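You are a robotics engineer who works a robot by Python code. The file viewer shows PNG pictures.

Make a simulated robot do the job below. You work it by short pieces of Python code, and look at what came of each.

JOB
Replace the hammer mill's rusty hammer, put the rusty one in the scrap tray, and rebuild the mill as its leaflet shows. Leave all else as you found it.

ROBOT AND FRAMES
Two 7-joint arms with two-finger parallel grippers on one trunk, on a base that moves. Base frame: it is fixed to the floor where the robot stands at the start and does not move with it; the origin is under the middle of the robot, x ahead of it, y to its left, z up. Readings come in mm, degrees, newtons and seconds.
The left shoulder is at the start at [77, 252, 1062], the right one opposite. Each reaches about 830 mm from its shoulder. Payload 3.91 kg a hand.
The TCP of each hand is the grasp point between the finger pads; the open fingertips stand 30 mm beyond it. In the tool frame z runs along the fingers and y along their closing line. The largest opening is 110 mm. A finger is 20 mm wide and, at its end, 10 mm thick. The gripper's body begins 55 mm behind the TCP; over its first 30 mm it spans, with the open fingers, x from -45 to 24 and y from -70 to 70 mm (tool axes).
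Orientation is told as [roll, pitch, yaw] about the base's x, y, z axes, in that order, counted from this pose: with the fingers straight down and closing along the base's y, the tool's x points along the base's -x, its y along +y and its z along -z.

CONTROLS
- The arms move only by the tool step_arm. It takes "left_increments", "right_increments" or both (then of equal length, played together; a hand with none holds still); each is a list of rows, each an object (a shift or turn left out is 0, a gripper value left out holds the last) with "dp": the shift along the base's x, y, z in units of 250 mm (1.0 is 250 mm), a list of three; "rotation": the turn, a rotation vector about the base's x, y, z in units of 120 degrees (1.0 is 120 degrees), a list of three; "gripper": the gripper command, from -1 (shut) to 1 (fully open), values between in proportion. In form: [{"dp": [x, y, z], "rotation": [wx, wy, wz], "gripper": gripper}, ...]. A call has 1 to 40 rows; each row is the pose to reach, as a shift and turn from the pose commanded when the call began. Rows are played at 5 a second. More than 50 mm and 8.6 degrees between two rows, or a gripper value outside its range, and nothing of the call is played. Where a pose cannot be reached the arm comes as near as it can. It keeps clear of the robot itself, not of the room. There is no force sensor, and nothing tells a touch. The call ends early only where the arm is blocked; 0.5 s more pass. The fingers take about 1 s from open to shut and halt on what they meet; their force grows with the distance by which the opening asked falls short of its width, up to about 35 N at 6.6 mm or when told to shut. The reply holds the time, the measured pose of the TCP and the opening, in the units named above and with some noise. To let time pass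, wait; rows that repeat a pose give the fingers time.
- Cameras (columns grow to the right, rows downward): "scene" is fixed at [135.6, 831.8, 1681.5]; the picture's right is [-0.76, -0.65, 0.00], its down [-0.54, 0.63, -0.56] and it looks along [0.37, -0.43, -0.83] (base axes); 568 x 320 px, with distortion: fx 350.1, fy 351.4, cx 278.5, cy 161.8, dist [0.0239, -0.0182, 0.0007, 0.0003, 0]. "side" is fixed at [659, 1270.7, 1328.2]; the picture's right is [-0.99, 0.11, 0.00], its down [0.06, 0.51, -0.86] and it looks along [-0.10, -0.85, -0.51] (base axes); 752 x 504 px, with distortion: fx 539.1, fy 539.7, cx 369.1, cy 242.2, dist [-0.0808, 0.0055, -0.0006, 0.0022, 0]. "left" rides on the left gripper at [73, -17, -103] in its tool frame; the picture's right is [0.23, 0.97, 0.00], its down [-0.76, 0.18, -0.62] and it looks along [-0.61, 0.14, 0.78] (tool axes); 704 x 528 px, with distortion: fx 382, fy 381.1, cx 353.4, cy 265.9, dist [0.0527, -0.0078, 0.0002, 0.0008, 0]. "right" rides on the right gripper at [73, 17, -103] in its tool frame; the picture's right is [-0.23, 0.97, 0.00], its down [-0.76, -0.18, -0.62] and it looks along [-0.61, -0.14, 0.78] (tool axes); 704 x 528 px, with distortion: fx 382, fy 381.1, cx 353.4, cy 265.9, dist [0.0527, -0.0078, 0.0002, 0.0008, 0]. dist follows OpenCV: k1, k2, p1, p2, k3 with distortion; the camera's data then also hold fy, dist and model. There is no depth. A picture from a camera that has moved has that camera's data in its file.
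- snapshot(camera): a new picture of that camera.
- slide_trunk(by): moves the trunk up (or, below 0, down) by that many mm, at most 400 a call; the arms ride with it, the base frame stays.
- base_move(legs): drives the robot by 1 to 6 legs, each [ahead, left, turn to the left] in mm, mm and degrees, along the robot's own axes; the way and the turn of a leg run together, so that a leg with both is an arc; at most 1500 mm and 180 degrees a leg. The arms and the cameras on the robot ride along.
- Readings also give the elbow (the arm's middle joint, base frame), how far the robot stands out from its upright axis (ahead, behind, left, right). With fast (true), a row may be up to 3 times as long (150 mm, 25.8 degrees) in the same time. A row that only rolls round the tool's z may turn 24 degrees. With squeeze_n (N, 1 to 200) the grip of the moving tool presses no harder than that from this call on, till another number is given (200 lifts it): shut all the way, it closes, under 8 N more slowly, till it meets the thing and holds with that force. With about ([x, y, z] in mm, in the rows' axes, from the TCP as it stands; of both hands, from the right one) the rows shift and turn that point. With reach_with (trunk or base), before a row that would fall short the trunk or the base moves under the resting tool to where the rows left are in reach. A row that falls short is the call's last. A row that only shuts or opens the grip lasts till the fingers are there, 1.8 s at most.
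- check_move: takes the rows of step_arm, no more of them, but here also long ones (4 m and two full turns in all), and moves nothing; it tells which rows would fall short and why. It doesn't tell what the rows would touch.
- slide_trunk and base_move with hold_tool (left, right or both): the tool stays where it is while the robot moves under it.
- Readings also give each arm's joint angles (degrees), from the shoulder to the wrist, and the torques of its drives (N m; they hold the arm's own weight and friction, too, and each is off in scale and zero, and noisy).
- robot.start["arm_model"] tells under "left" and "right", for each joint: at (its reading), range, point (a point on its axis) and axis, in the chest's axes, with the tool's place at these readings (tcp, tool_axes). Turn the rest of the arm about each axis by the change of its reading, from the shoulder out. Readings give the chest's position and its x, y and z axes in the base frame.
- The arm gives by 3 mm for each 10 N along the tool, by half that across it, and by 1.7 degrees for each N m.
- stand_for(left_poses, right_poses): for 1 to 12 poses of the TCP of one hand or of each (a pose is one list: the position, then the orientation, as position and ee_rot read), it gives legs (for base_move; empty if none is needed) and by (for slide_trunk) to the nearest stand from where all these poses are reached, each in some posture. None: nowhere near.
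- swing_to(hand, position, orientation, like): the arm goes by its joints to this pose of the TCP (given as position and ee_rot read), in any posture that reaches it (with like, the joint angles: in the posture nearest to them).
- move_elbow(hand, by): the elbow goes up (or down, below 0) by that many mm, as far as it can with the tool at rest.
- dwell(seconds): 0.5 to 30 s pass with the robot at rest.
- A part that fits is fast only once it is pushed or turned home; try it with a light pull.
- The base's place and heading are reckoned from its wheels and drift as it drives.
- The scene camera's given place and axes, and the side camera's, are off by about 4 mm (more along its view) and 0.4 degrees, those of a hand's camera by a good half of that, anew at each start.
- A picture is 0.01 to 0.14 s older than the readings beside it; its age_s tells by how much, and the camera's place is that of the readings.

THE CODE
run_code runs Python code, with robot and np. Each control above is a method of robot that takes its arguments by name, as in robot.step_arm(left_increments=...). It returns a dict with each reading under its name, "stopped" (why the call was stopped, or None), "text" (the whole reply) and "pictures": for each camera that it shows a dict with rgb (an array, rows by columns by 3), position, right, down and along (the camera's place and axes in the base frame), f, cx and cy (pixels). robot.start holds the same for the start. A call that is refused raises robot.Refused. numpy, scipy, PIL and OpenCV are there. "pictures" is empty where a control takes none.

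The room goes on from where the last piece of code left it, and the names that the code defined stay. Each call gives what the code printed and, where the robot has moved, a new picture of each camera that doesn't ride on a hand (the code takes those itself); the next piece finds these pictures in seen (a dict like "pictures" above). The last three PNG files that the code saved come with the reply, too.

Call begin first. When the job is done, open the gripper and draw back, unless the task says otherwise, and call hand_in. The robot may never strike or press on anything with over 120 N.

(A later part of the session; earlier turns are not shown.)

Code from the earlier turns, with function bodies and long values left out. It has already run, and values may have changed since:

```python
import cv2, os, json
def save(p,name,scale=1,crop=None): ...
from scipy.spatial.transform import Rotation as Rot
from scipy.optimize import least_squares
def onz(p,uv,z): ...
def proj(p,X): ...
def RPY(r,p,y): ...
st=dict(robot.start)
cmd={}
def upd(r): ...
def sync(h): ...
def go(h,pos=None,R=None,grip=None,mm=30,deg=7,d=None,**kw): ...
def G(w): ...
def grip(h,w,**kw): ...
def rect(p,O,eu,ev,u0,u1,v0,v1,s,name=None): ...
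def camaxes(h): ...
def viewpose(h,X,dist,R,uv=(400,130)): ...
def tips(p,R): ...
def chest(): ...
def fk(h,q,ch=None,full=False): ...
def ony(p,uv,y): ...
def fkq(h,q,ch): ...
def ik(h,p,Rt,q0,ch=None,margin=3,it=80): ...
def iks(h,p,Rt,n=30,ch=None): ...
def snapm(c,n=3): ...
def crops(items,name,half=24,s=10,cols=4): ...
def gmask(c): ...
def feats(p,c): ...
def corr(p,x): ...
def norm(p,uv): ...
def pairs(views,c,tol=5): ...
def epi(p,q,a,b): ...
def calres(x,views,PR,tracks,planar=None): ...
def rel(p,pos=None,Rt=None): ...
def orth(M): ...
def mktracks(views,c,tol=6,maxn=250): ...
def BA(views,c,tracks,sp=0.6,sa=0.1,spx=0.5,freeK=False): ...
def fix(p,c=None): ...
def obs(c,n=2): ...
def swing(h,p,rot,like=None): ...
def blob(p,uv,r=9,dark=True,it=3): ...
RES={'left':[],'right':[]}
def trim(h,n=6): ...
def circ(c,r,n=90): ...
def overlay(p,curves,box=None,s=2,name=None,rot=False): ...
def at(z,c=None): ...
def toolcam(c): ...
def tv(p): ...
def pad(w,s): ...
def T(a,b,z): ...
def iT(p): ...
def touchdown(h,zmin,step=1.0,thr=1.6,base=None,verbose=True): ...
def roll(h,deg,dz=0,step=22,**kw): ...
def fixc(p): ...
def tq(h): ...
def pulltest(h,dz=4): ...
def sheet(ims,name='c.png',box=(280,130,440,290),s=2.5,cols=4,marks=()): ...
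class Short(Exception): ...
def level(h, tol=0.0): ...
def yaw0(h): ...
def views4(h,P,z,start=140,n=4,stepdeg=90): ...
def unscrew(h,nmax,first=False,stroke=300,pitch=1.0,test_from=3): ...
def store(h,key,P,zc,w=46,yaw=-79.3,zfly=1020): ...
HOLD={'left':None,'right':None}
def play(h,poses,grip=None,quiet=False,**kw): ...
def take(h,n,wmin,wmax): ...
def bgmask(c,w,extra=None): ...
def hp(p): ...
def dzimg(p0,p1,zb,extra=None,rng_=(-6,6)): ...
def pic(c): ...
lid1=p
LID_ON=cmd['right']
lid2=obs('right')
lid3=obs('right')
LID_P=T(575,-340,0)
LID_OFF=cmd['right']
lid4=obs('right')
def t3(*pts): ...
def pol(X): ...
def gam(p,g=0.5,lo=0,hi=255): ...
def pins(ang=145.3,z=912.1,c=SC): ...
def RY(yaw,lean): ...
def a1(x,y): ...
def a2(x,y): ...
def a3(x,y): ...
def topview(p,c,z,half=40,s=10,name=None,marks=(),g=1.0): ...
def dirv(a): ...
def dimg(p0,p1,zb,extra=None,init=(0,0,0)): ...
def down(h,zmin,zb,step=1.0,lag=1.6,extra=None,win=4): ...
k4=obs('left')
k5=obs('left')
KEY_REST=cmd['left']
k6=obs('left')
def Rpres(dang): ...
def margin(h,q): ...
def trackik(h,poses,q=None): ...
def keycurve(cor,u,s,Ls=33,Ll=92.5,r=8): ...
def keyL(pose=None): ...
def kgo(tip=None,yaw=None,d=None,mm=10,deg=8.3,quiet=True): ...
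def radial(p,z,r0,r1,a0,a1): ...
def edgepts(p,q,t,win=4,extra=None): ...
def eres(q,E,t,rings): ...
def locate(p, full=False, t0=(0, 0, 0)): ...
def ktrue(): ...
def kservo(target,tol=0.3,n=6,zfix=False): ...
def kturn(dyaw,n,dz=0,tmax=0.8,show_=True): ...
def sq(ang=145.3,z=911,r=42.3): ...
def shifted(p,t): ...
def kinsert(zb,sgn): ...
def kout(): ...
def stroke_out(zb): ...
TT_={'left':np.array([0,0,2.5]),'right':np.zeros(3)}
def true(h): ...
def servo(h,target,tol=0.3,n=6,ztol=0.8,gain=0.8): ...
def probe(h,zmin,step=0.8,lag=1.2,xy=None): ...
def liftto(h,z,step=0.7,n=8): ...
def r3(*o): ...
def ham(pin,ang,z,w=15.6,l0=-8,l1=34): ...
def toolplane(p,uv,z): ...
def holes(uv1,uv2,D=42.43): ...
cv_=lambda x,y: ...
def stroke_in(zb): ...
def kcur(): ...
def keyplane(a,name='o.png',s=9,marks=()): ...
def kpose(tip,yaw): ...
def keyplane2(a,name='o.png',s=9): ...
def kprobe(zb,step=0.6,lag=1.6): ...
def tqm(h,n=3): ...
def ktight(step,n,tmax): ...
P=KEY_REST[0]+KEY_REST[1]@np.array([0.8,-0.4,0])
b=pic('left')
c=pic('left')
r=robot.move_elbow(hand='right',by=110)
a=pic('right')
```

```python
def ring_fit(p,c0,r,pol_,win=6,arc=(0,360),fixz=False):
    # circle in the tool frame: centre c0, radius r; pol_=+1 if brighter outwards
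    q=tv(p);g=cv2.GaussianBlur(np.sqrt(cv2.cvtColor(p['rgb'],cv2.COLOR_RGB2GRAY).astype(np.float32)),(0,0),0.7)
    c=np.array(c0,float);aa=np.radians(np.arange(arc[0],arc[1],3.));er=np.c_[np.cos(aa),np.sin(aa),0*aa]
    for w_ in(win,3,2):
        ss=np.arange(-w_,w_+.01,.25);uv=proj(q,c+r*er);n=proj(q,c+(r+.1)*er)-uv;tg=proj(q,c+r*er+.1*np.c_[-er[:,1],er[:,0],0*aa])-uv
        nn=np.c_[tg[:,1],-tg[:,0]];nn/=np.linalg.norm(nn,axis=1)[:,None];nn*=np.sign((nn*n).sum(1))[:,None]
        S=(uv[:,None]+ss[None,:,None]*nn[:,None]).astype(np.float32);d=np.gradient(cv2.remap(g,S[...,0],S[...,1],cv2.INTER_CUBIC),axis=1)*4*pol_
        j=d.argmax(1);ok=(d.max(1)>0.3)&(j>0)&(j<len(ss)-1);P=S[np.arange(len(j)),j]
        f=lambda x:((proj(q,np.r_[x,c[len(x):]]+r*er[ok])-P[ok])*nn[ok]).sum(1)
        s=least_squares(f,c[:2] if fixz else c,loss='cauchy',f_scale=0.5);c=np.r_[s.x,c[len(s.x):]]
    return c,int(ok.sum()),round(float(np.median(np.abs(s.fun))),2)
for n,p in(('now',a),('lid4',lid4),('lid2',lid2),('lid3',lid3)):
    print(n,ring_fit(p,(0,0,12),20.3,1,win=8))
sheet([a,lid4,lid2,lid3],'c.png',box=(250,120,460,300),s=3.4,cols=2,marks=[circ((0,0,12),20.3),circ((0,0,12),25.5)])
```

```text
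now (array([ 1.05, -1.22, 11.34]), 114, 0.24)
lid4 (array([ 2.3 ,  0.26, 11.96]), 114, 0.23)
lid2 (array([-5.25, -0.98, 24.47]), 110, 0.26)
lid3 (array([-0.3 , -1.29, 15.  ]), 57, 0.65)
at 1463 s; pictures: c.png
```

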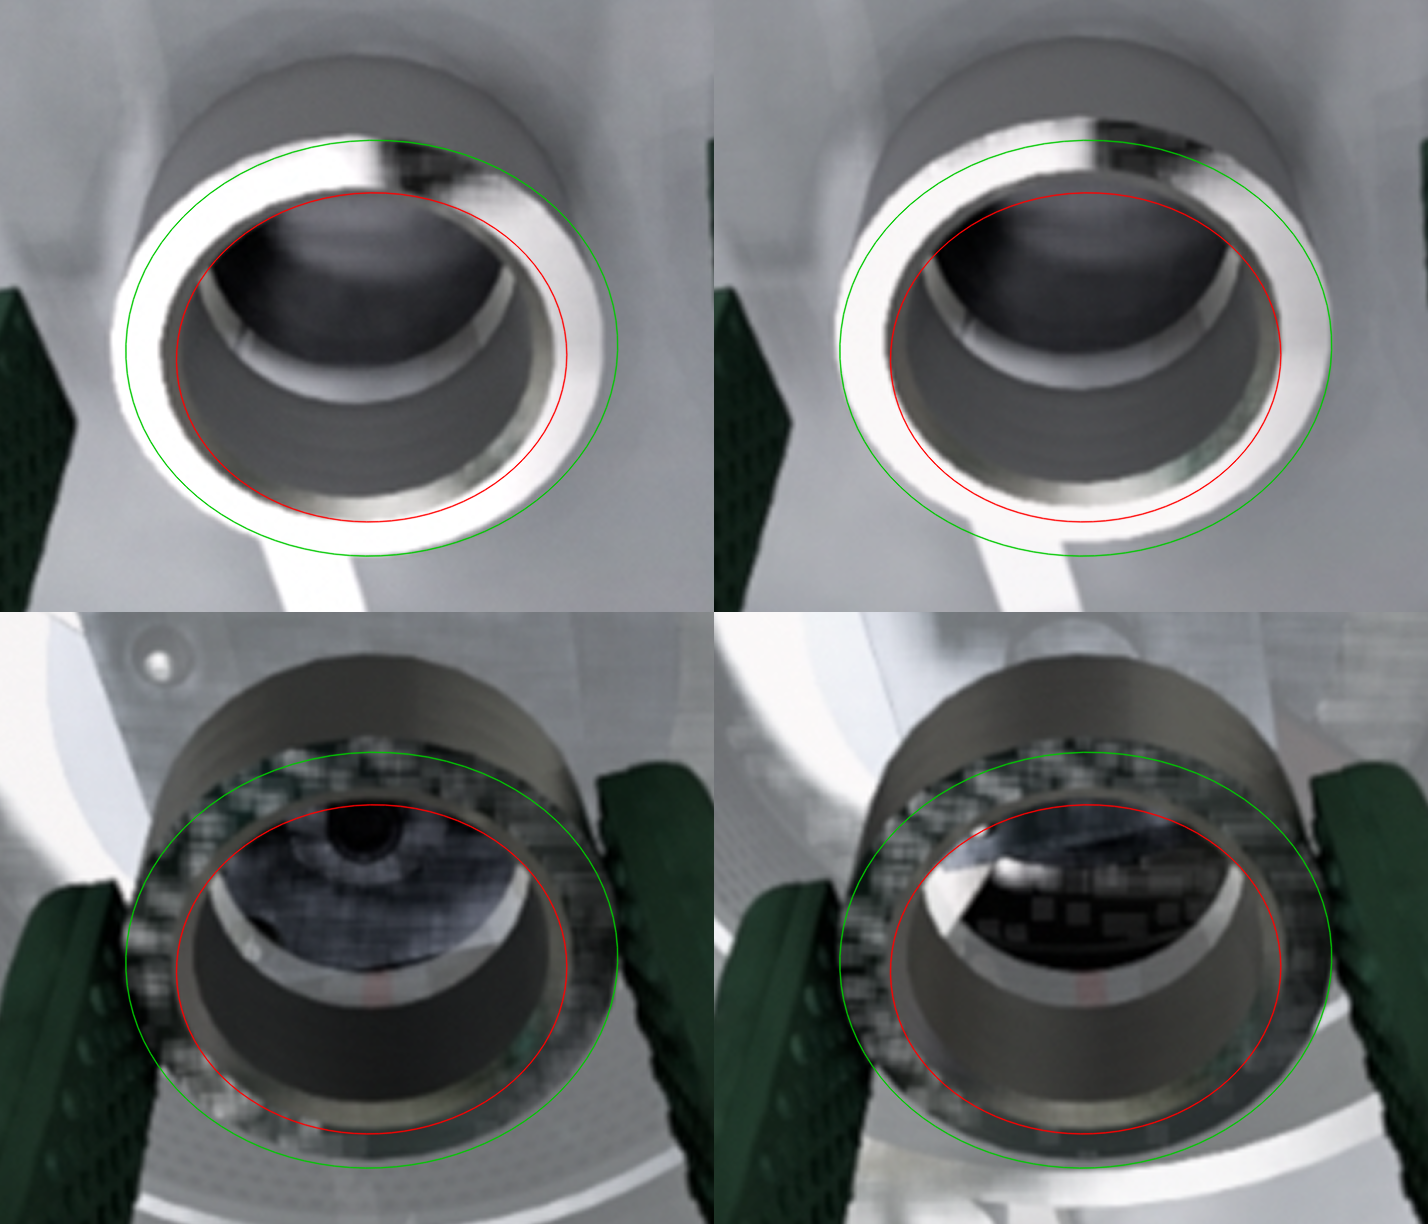

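```python
go('right',d=cmd['right'][1]@np.array([0,-1.4,-0.3]),quiet=True)
print(ring_fit(pic('right'),(1,0,12),20.3,1,win=6))
take('right',200,49,54)
b=pic('right');print(ring_fit(b,(1,0,12),20.3,1,win=6))
go('right',d=(0,0,12),mm=3,quiet=True)
go('right',d=(0,0,40),mm=10)
c=pic('right');print(ring_fit(c,(1,0,12),20.3,1,win=6))
sheet([c,lid3],'c.png',box=(0,0,704,400),s=1.1,cols=2)
```

```text
(array([ 0.97, -0.27, 11.8 ]), 115, 0.24)
grip 51.3
(array([ 1.29,  0.49, 12.44]), 114, 0.19)
right pos [778.8  78.5 879.4] rot [-0.2, 0.3, -79.2] w 51.3 err [0.95 1.09 0.6 ] [0.26 0.25 0.1 ] q [ 113   44 -111   76  -84   70  -59]
(array([ 1.34,  0.51, 12.31]), 116, 0.21)
at 1468 s; pictures: scene, side, c.png
```

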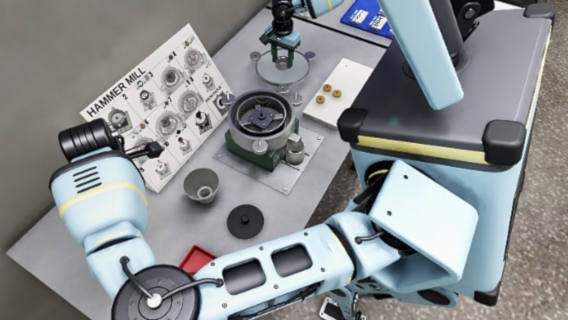

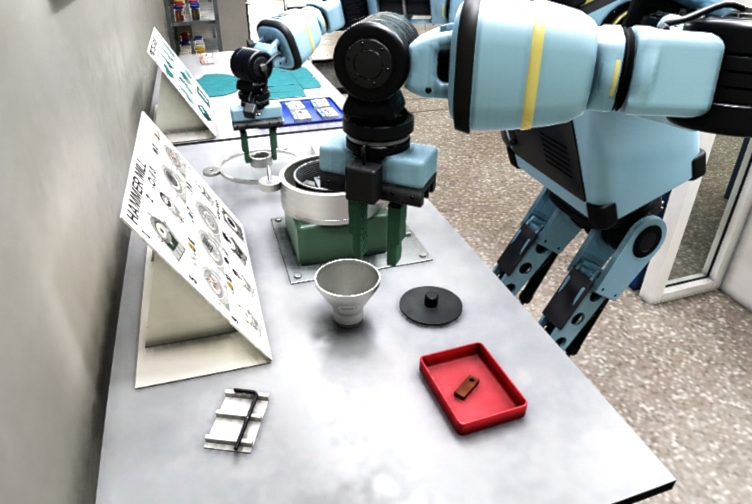

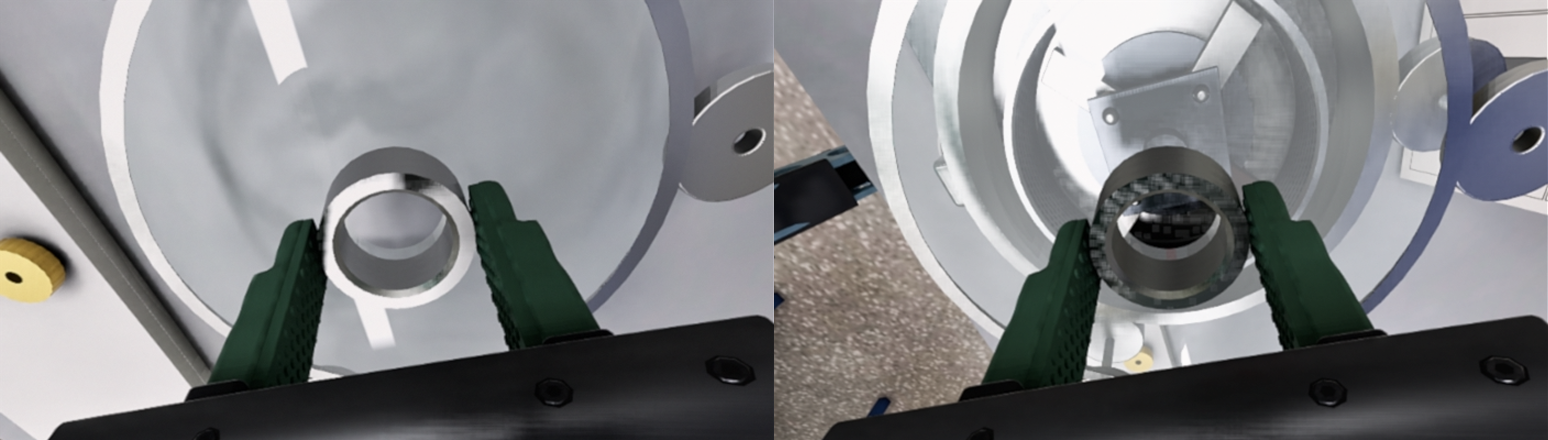

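```python
go('right',T(560,-330,1022),mm=15,quiet=True)
go('right',T(500,-200,1025),mm=15,quiet=True)
go('right',at(1025,LID_ON[0]),mm=15)
go('right',at(1013,LID_ON[0]),mm=6)
a=pic('right');print(a['cmd'][0],lid3['cmd'][0],st['right_width'])
sheet([a,lid3],'c.png',box=(0,0,704,400),s=2,cols=1)
sheet([a,lid3],'c2.png',box=(580,10,704,200),s=6,cols=2)
```

```text
right pos [ 623.2  354.3 1025.9] rot [-0.1, 0.3, -79.2] w 51.3 err [0.97 2.3  0.9 ] [0.28 0.15 0.1 ] q [ 128   18 -103   96  -76   80  -15]
right pos [ 621.9  354.7 1012.1] rot [-0.1, 0.3, -79.2] w 51.3 err [-0.33  2.7  -0.9 ] [0.28 0.15 0.1 ] q [ 127   18 -104   97  -77   79  -14]
[ 622.23  352.   1013.  ] [ 622.23  352.   1013.  ] 51.3
at 1476 s; pictures: scene, side, c.png, c2.png
```

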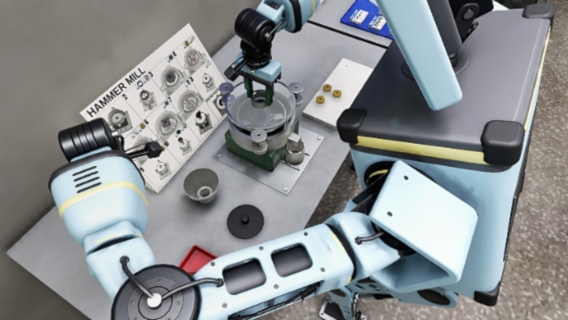

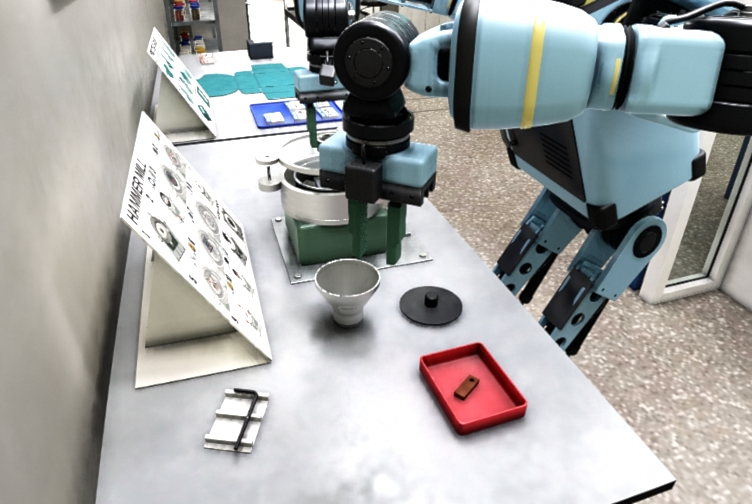

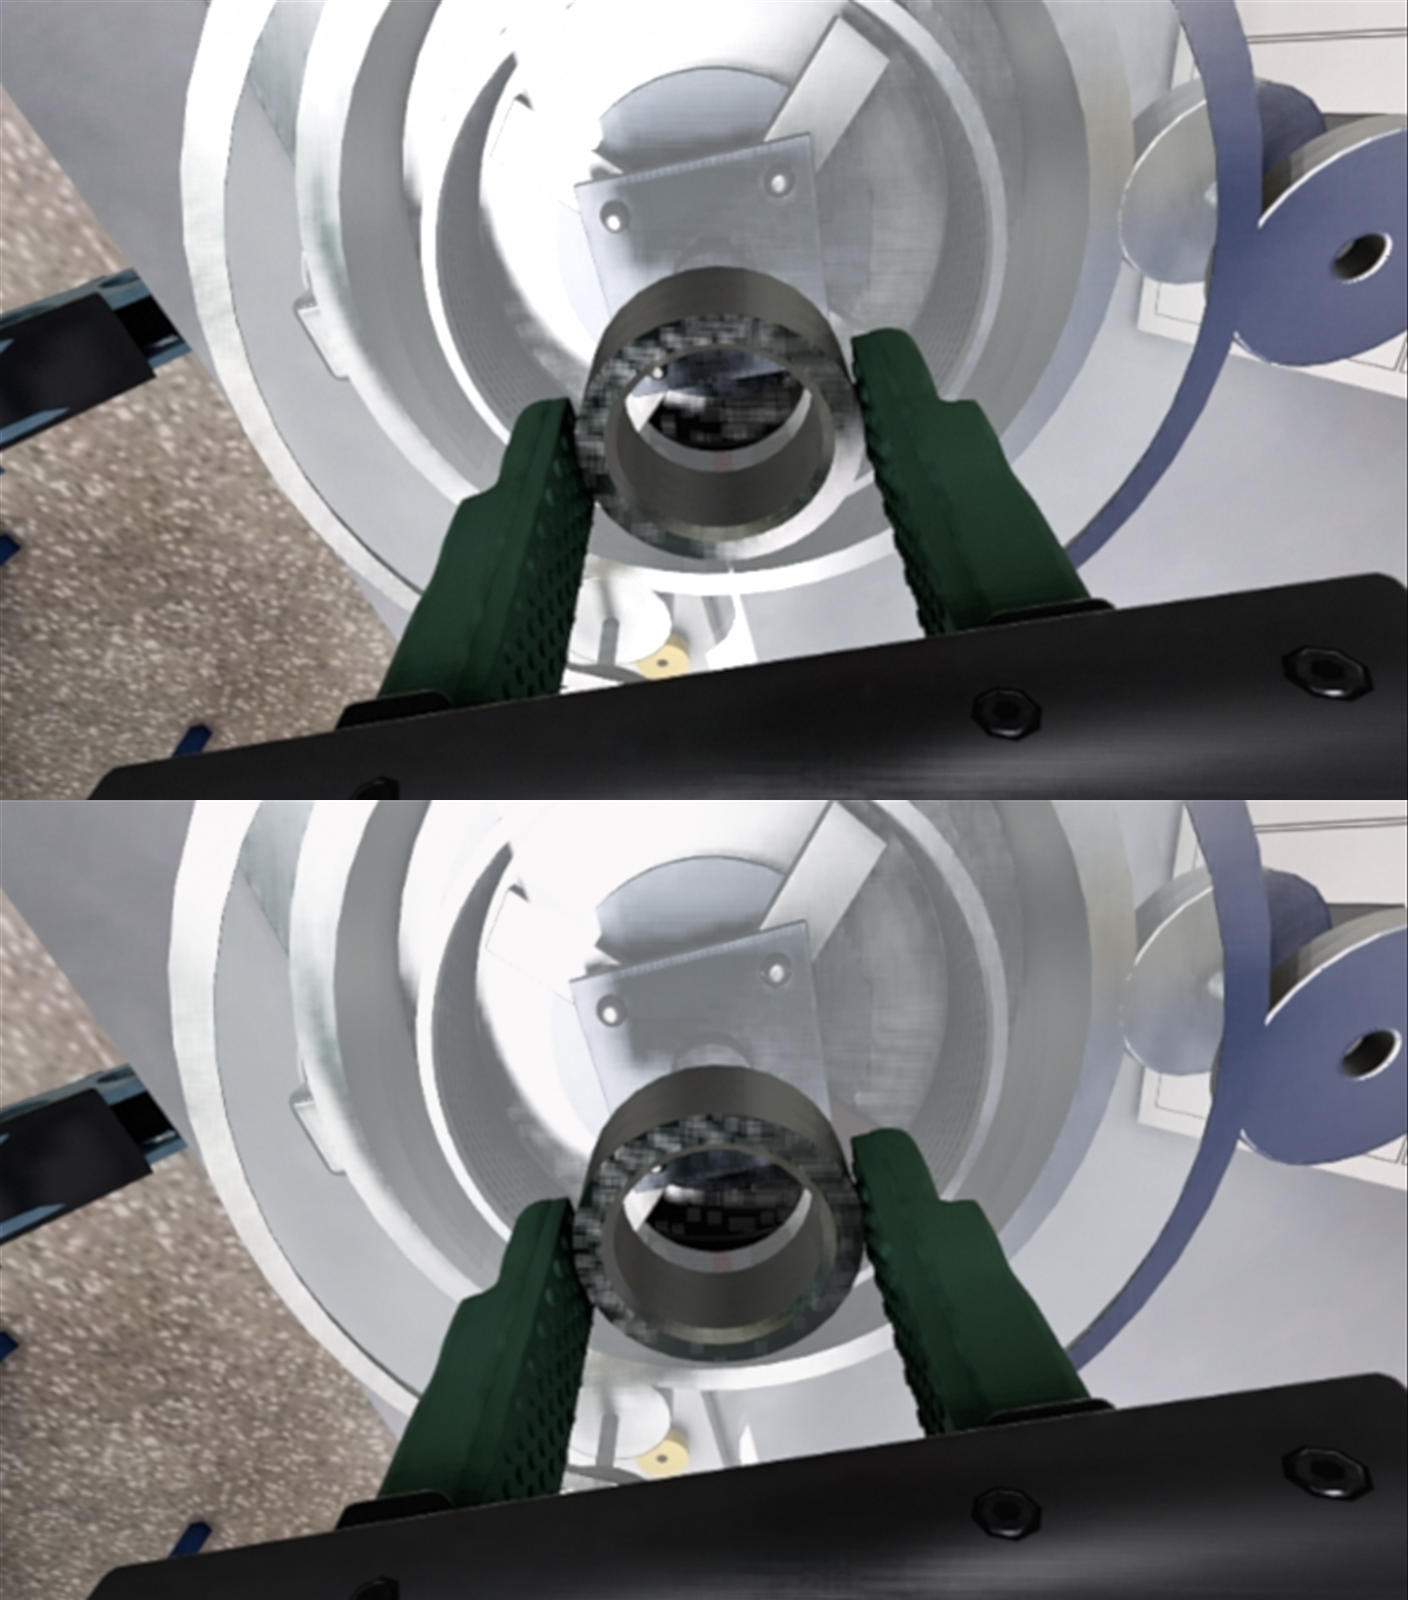

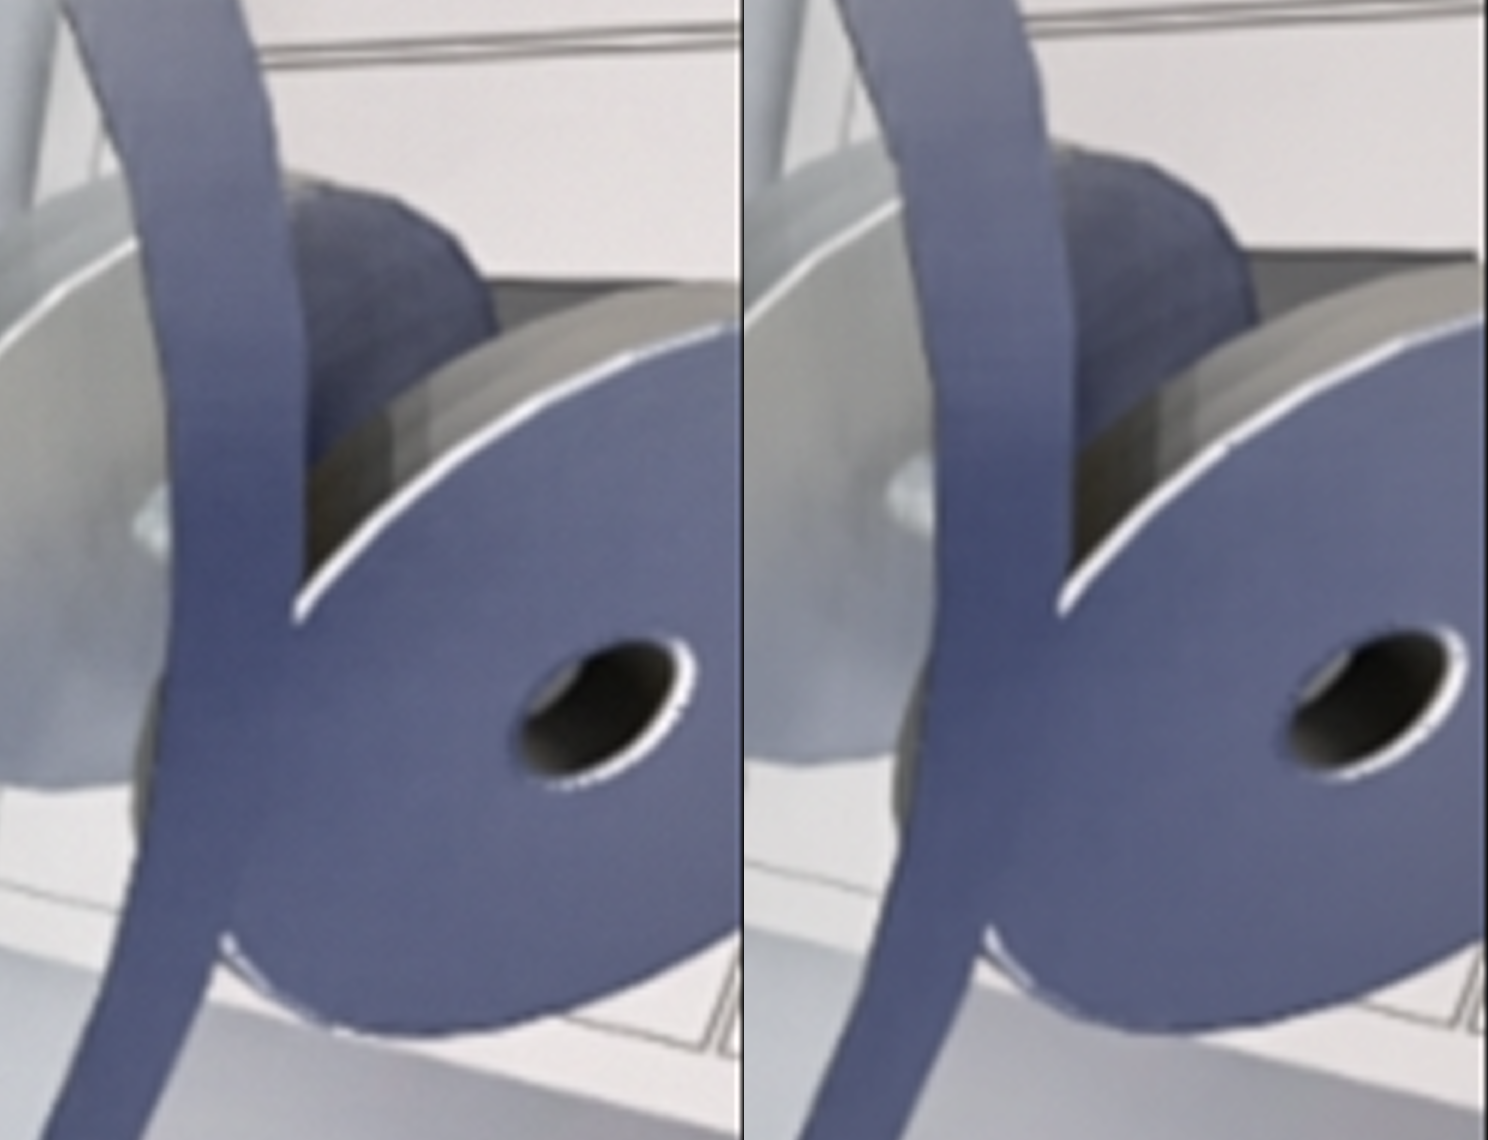

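```python
tcr=toolcam('right')
for z in(33,35,37,39): print(z,onz(tcr,(580+(1374-744)/6,10+704/6),z),onz(tcr,(580+604/6,10+712/6),z))
def gray(p): return cv2.GaussianBlur(np.sqrt(cv2.cvtColor(p['rgb'],cv2.COLOR_RGB2GRAY).astype(np.float32)),(0,0),0.7)
def edges(p,q,X,Tg,Nn,pol_,win,thr=0.3):
    g=gray(p);ss=np.arange(-win,win+.01,.25);uv=proj(q,X);n=proj(q,X+.1*Nn)-uv;tg=proj(q,X+.1*Tg)-uv
    nn=np.c_[tg[:,1],-tg[:,0]];nn/=np.linalg.norm(nn,axis=1)[:,None];nn*=np.sign((nn*n).sum(1))[:,None]
    S=(uv[:,None]+ss[None,:,None]*nn[:,None]).astype(np.float32);d=np.gradient(cv2.remap(g,S[...,0],S[...,1],cv2.INTER_CUBIC,borderMode=cv2.BORDER_REPLICATE),axis=1)*4
    d=np.where(pol_[:,None]==0,np.abs(d),d*pol_[:,None]);j=d.argmax(1)
    ok=(d.max(1)>thr)&(j>0)&(j<len(ss)-1)&(uv[:,0]>3)&(uv[:,0]<700)&(uv[:,1]>3)&(uv[:,1]<524)
    return S[np.arange(len(j)),j],nn,ok
for p,nm in((lid3,'o1.png'),(a,'o2.png')):
    overlay(tv(p),[circ((1.3,0.4,35.5),r_,200) for r_ in(92,100)]+[circ((1.3,0.4,35),25.5),circ((1.3,0.4,12),25.5)],box=(0,0,704,340),s=2.1,name=nm)
```

```text
33 [  1.07 114.83  33.  ] [  0.93 113.58  33.  ]
35 [  0.   116.31  35.  ] [ -0.14 115.05  35.  ]
37 [ -1.07 117.8   37.  ] [ -1.21 116.51  37.  ]
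39 [ -2.14 119.29  39.  ] [ -2.29 117.98  39.  ]
at 1476 s; pictures: o1.png, o2.png
```

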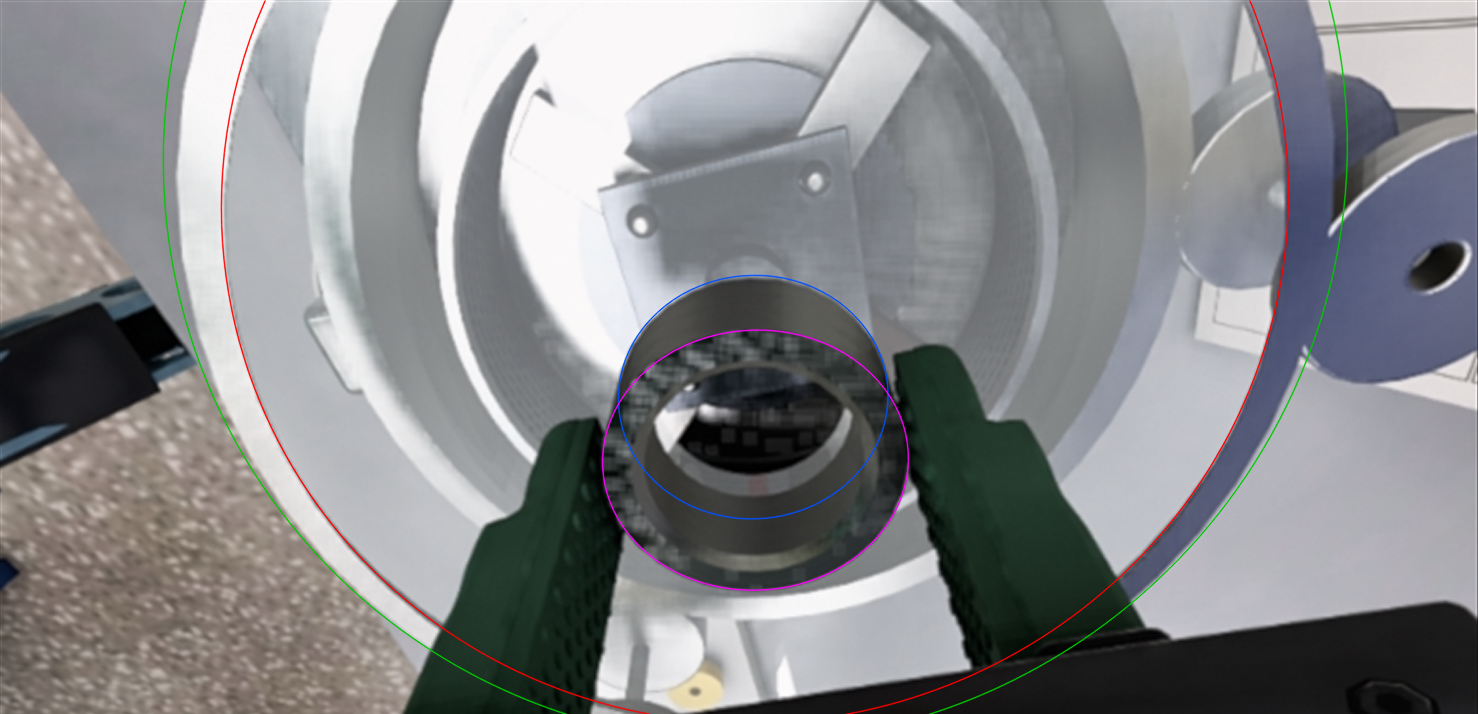

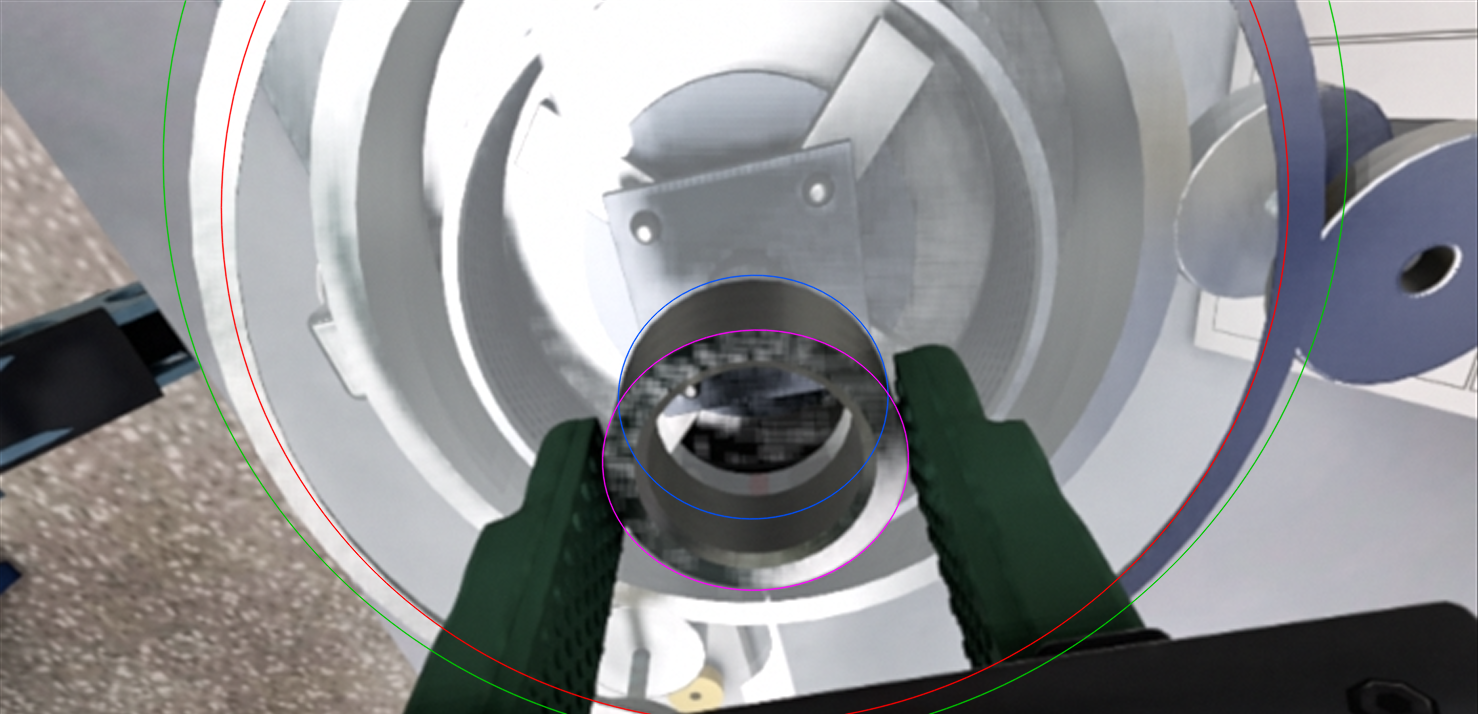

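```python
def arc(c,r,a0,a1,n):
    aa=np.radians(np.linspace(a0,a1,n));er=np.c_[np.cos(aa),np.sin(aa),0*aa];return np.array(c,float)+r*er,np.c_[-er[:,1],er[:,0],0*aa],er
def learn(p,q,arcs):
    out=[]
    for (c,r,a0,a1,n,win) in arcs:
        X,Tg,Nn=arc(c,r,a0,a1,n);P,nn,ok=edges(p,q,X,Tg,Nn,np.zeros(n),win,0.5)
        Y=np.array([onz(q,u,c[2]) for u in P]);rr=np.linalg.norm((Y-np.array(c))[:,:2],axis=1)
        print(c,r,ok.sum(),n,np.round(np.percentile(rr[ok],[10,50,90]),2));out.append((Y[ok],Tg[ok],Nn[ok]))
    return [np.vstack([o[i] for o in out]) for i in range(3)]
cz=35.2
LM=learn(lid3,tv(lid3),[((1.3,0.4,cz),97.2,-150,-60,70,3),((1.3,0.4,cz),91.5,-150,-60,70,3),((1.3,0.4,cz),97.2,58,78,15,3),((1.3,0.4,cz),91.5,58,140,60,3),((1.3,0.4,cz),97.2,103,138,25,3),
   ((1.3,0.4,cz),25.0,-55,55,30,3),((1.3,0.4,12),25.5,140,220,20,2.5),((0,116.4,cz),4.4,0,360,24,3),((0,116.4,cz),22,-70,0,14,4),((0,116.4,cz),22,170,230,14,4)])
def posefit(p,q,M,c0,x0=None,wins=(7,4,2.5),prior=None):
    X,Tg,Nn=M;x=np.zeros(6) if x0 is None else np.array(x0,float);c0=np.array(c0,float)
    tf=lambda x,X:(X-c0)@Rot.from_rotvec(x[3:],degrees=True).as_matrix().T+c0+x[:3]
    for w_ in wins:
        P,nn,ok=edges(p,q,tf(x,X),Tg,Nn,np.zeros(len(X)),w_,0.4)
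        f=lambda x:np.r_[((proj(q,tf(x,X[ok]))-P[ok])*nn[ok]).sum(1),(x*prior if prior is not None else [])]
        s=least_squares(f,x,loss='cauchy',f_scale=0.5);x=s.x
    return x,tf(x,X),int(ok.sum()),float(np.median(np.abs(s.fun)))
for n,p in(('lid2',lid2),('lid3',lid3),('a',a),('c',c)):
    x,Y,n_,e=posefit(p,tv(p),LM,(1.3,0.4,cz),x0=(0,0,1.2,0,0,0) if n in 'ac' else None);print(n,x,n_,e)
x,Y,n_,e=posefit(a,tv(a),LM,(1.3,0.4,cz),x0=(0,0,1.2,0,0,0))
im=overlay(tv(a),[],box=(0,0,704,340),s=2.1).copy()
for u in proj(tv(a),Y): cv2.circle(im,tuple((u*2.1).round().astype(int)),1,(255,0,0),-1)
save(im,'o.png')
print('hand',locate(a,full=True)[::3],'then',locate(lid3,full=True)[::3],locate(lid2,full=True)[::3])
```

```text
(1.3, 0.4, 35.2) 97.2 34 70 [96.46 98.24 98.66]
(1.3, 0.4, 35.2) 91.5 54 70 [91.61 92.26 92.78]
(1.3, 0.4, 35.2) 97.2 5 15 [97.73 97.79 97.91]
(1.3, 0.4, 35.2) 91.5 50 60 [91.06 91.5  91.94]
(1.3, 0.4, 35.2) 97.2 6 25 [98.3  98.51 98.66]
(1.3, 0.4, 35.2) 25.0 30 30 [24.82 25.09 25.27]
(1.3, 0.4, 12) 25.5 19 20 [25.35 25.5  25.63]
(0, 116.4, 35.2) 4.4 17 24 [3.48 3.85 4.12]
(0, 116.4, 35.2) 22 4 14 [21.28 21.55 21.6 ]
(0, 116.4, 35.2) 22 14 14 [20.6  20.83 21.11]
lid2 [-0.02 -0.    0.04 -0.05 -0.09 -0.04] 224 0.20083841629929572
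lid3 [-0.01  0.03 -0.    0.04 -0.02  0.02] 229 0.033909151630152415
a [-1.09  0.03  1.81 -0.04 -0.39 -0.03] 226 0.25748161677709225
c [-1.08 -0.02  1.85 -0.08 -0.39  0.02] 217 0.22715388812153203
hand (array([-0.16,  2.1 ,  0.99]), np.float64(0.26566516465222795)) then (array([0.12, 0.07, 0.77]), np.float64(0.2492200292491478)) (array([0.07, 0.26, 1.31]), np.float64(0.3278822298079871))
at 1476 s; pictures: o.png
```

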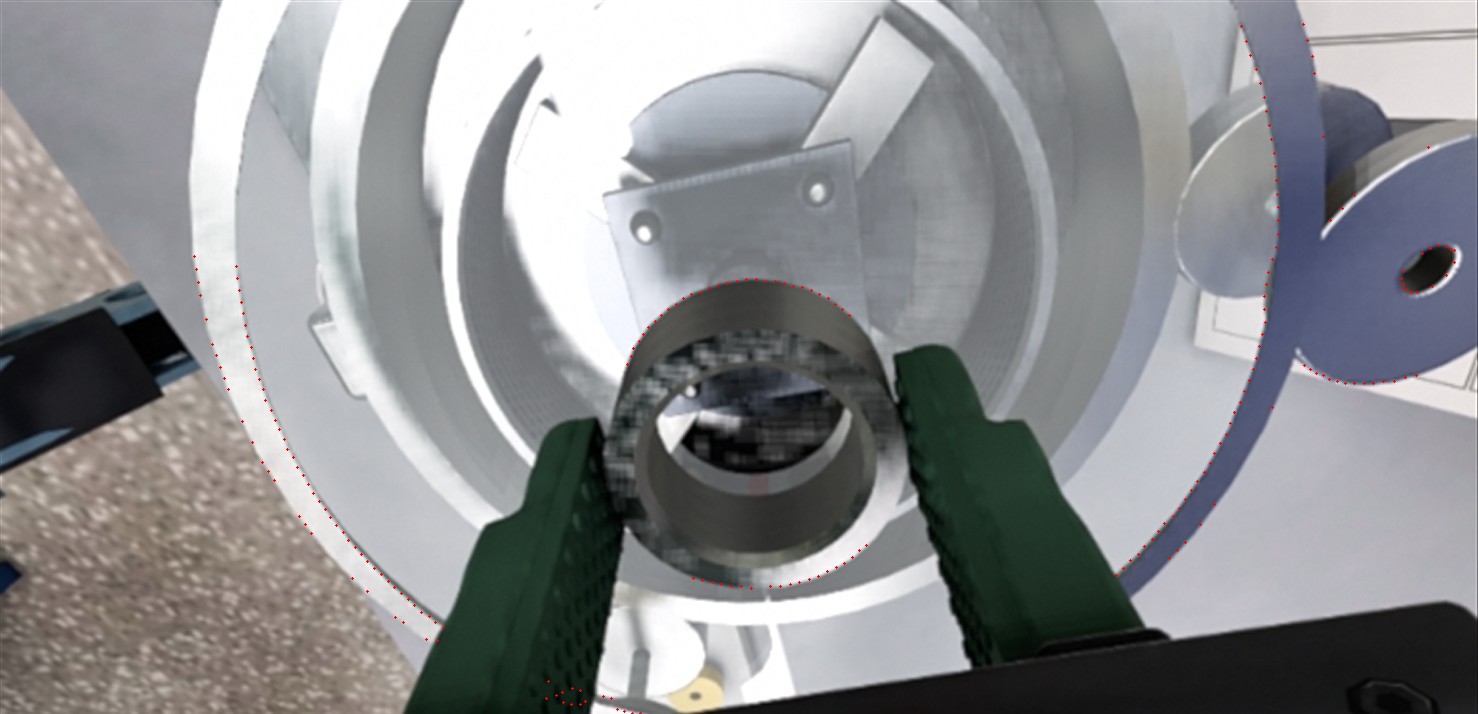

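```python
TT_['right']=np.array([-0.16,2.1,1.0])
go('right',R=cmd['right'][1]@Rot.from_rotvec([0,0.3,0],degrees=True).as_matrix(),quiet=True)
tg=(622.06,353.15)
x=servo('right',at(1007,tg))
x,p,hit=probe('right',995,step=0.8,xy=tg)
print(posefit(p,tv(p),LM,(1.3,0.4,cz),x0=(-1,0,1.8,0,-0.4,0))[0])
sheet([p],'c.png',box=(0,0,704,400),s=2,cols=1)
```

```text
servo 3 [ 622.15  353.19 1007.22] cmd [ 622.43  351.31 1005.65]
probe free 1004.9:1006.43(622.5,353.1) 1004.1:1005.32(622.1,353.9) 1003.3:1004.63(621.9,353.1) 1002.5:1002.40(622.5,352.8) 1001.7:1003.16(622.5,352.8) 1000.9:1001.70(622.7,352.8) 1000.1:1000.94(622.6,353.3) 999.3:1000.58(621.8,354.3) 998.5:999.90(621.1,353.7) 997.7:998.53(622.2,353.0) 996.9:997.99(622.2,352.9) 996.1:997.63(622.6,352.9) 995.3:995.60(622.0,353.0) 994.5:995.47(621.4,353.0) 993.7:994.43(621.9,352.9)
[-1.05 -0.02  1.75 -0.09 -0.44 -0.01]
at 1485 s; pictures: scene, side, c.png
```

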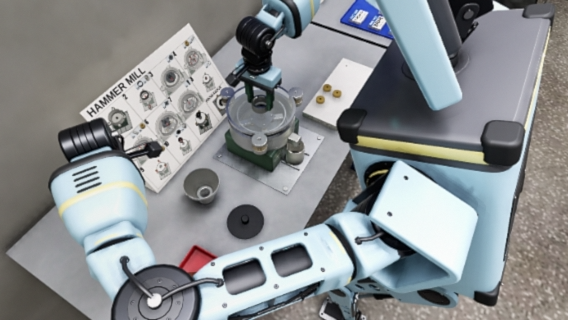

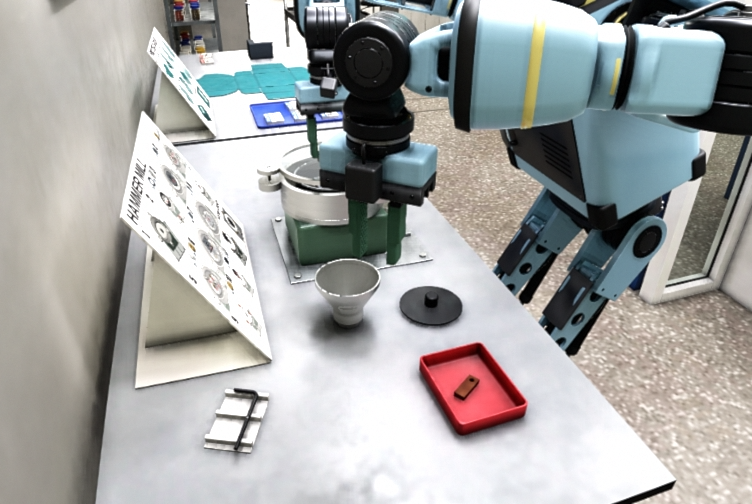

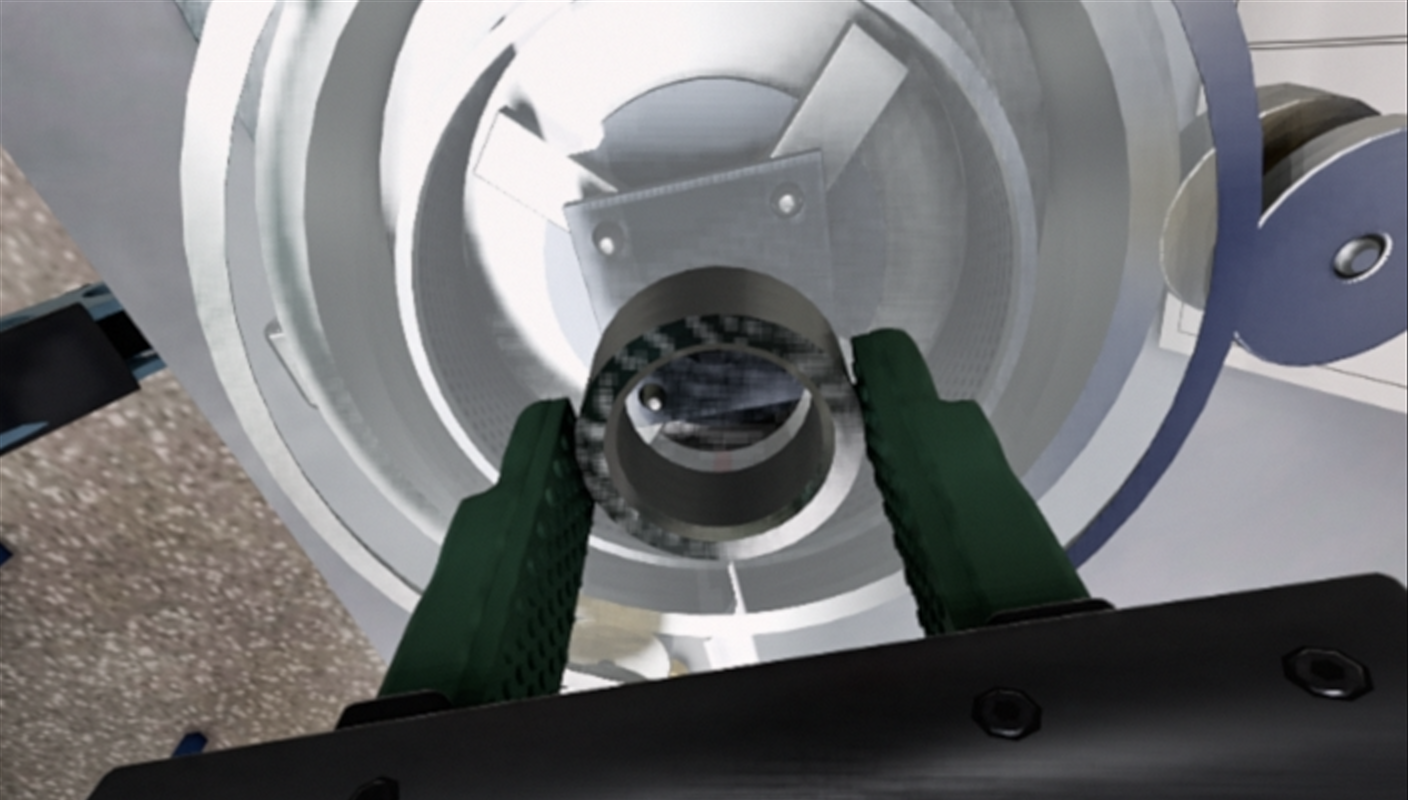

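```python
x,p,hit=probe('right',979,step=1.5,lag=1.8,xy=tg)
print(posefit(p,tv(p),LM,(1.3,0.4,cz),x0=(-1,0,1.8,0,-0.4,0))[0])
if not hit:
    x,p,hit=probe('right',974.5,step=0.6,lag=0.9)
print(posefit(p,tv(p),LM,(1.3,0.4,cz),x0=(-1,0,1.8,0,-0.4,0))[0])
sheet([p,lid2],'c.png',box=(0,0,704,380),s=1.9,cols=1)
```

```text
probe free 992.2:991.87(622.4,353.0) 990.7:990.47(622.0,352.4) 989.2:988.97(621.5,353.0) 987.7:988.54(621.5,353.0) 986.2:986.21(621.9,352.9) 984.7:984.85(621.6,353.4) 983.2:983.26(622.1,353.2) 981.7:981.20(622.6,353.5) 980.2:980.63(622.5,353.8) 978.7:978.81(622.8,353.2)
[-1.08 -0.02  1.85 -0.08 -0.45 -0.01]
probe hit 978.1:978.10(622.6,353.5) 977.5:978.04(622.6,353.6) 976.9:977.69(623.0,353.2) 976.3:976.68(623.0,353.2) 975.7:976.26(623.0,353.3) 975.1:976.46(623.1,353.3)
[-1.11  0.    1.88 -0.08 -0.43  0.01]
at 1493 s; pictures: scene, side, c.png
```

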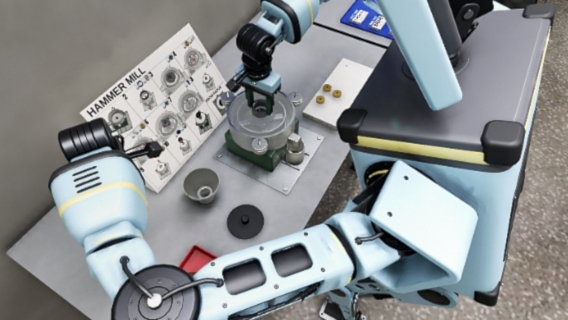

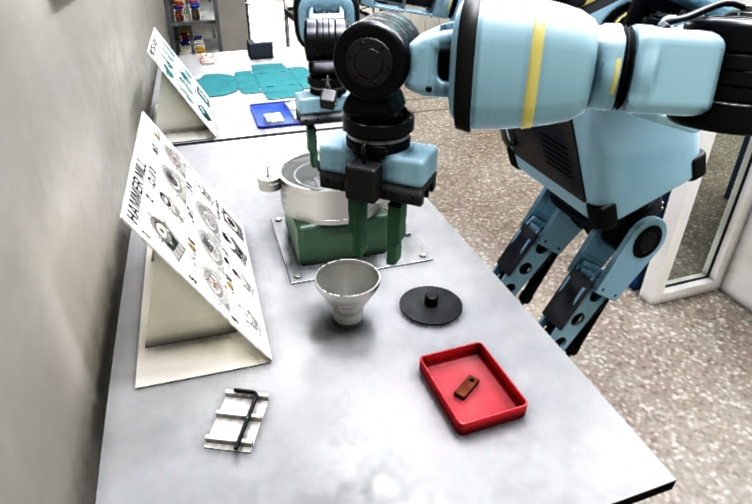

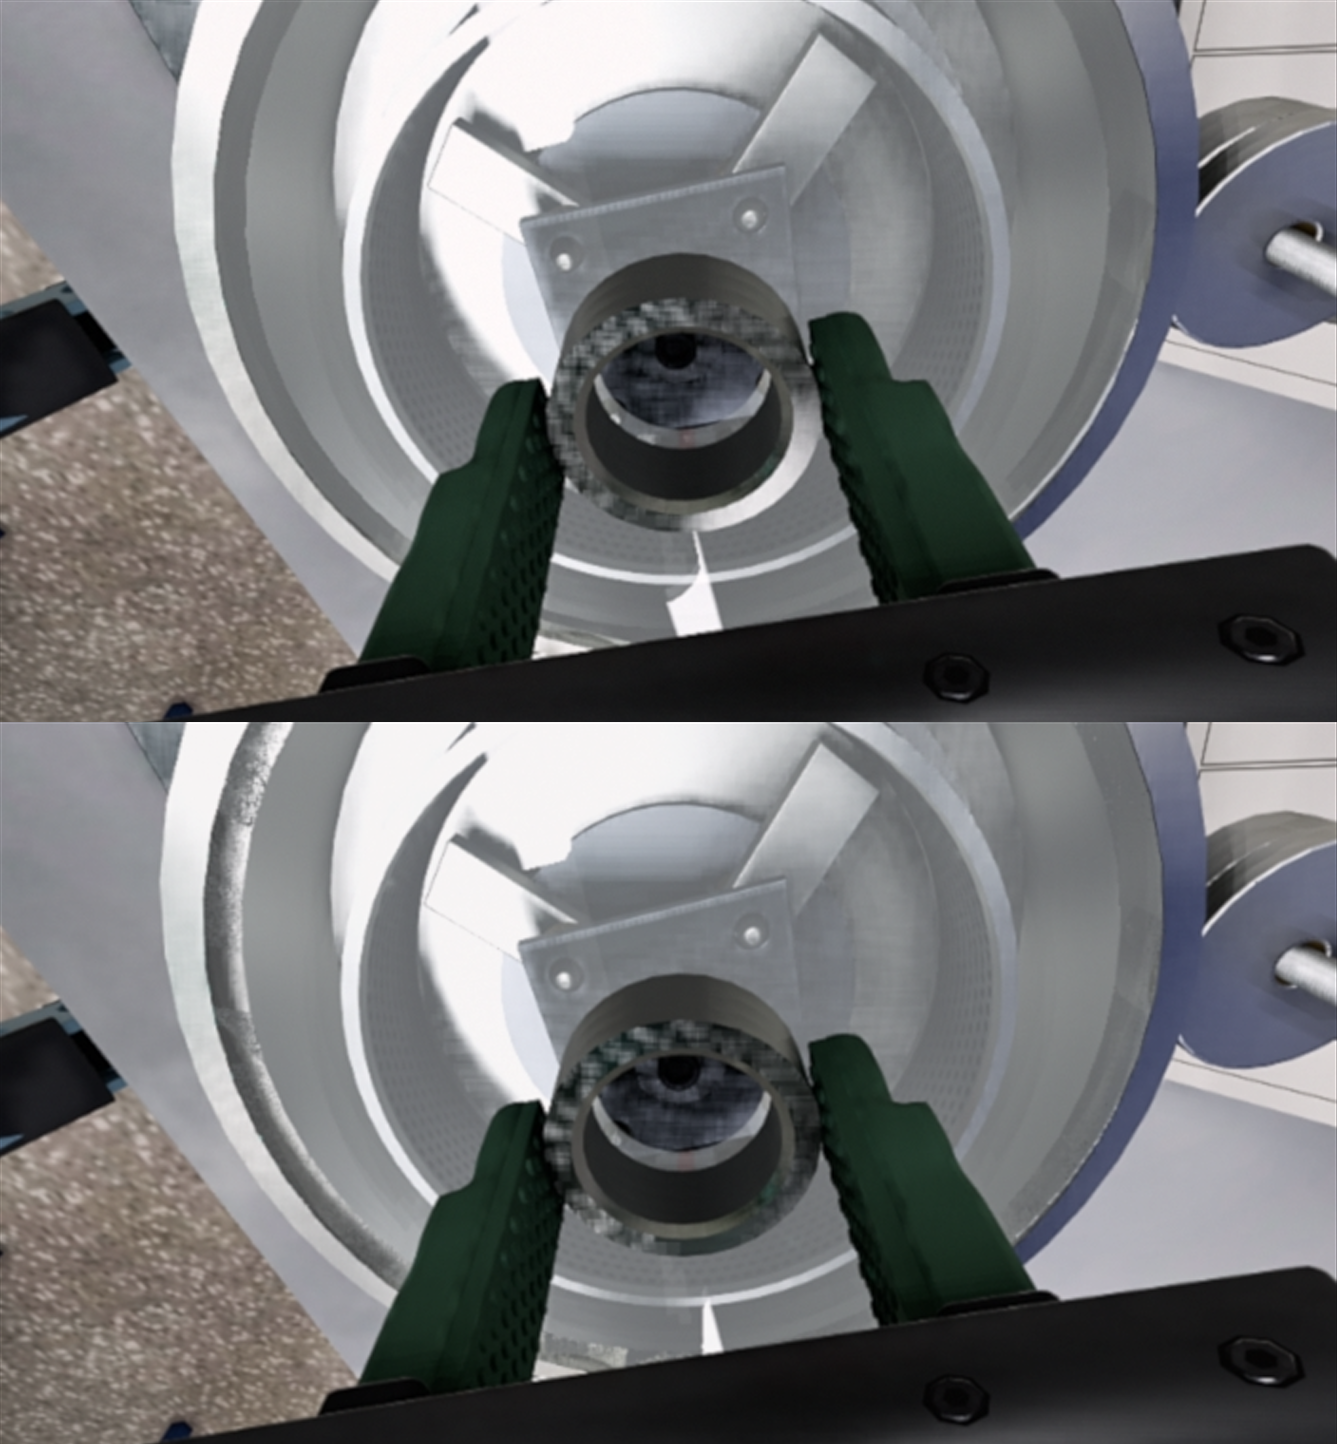

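```python
go('right',d=(-0.9,-0.1,0.8),quiet=True);print(true('right')[0])
x=servo('right',(622.15,353.15,976.6),tol=0.35,ztol=0.6,gain=0.6,n=5)
x,p,hit=probe('right',974.8,step=0.6,lag=0.8)
grip('right',75,quiet=True);HOLD['right']=None
x,p=true('right');print(x,posefit(p,tv(p),LM,(1.3,0.4,cz),x0=(-1,0,1.8,0,-0.4,0))[0])
go('right',d=(0,0,12),mm=4,quiet=True)
go('right',at(1000,LID_ON[0]),RPY(0,0,-79.3),mm=8);grip('right',80,quiet=True)
x,p=true('right');print(x,locate(lid1))
sheet([p,lid1],'c.png',box=(0,0,704,380),s=1.9,cols=1)
```

```text
[622.28 353.27 976.12]
servo 0 [622.24 353.24 976.  ] cmd [621.16 351.22 975.85]
probe hit 975.3:976.46(621.8,353.2) 974.7:976.46(621.8,353.4)
[621.77 353.55 975.51] [-1.23  0.06  0.85 -0.1  -0.4   0.01]
right pos [622.2 354.  999.9] rot [-0.2, 0.6, -79.1] w 74.8 err [-0.03  2.   -0.1 ] [0.55 0.31 0.2 ] q [ 125   18 -104   97  -78   78  -14]
[ 622.28  354.43 1003.15] [-0.69  2.05  1.4 ]
at 1498 s; pictures: scene, side, c.png
```

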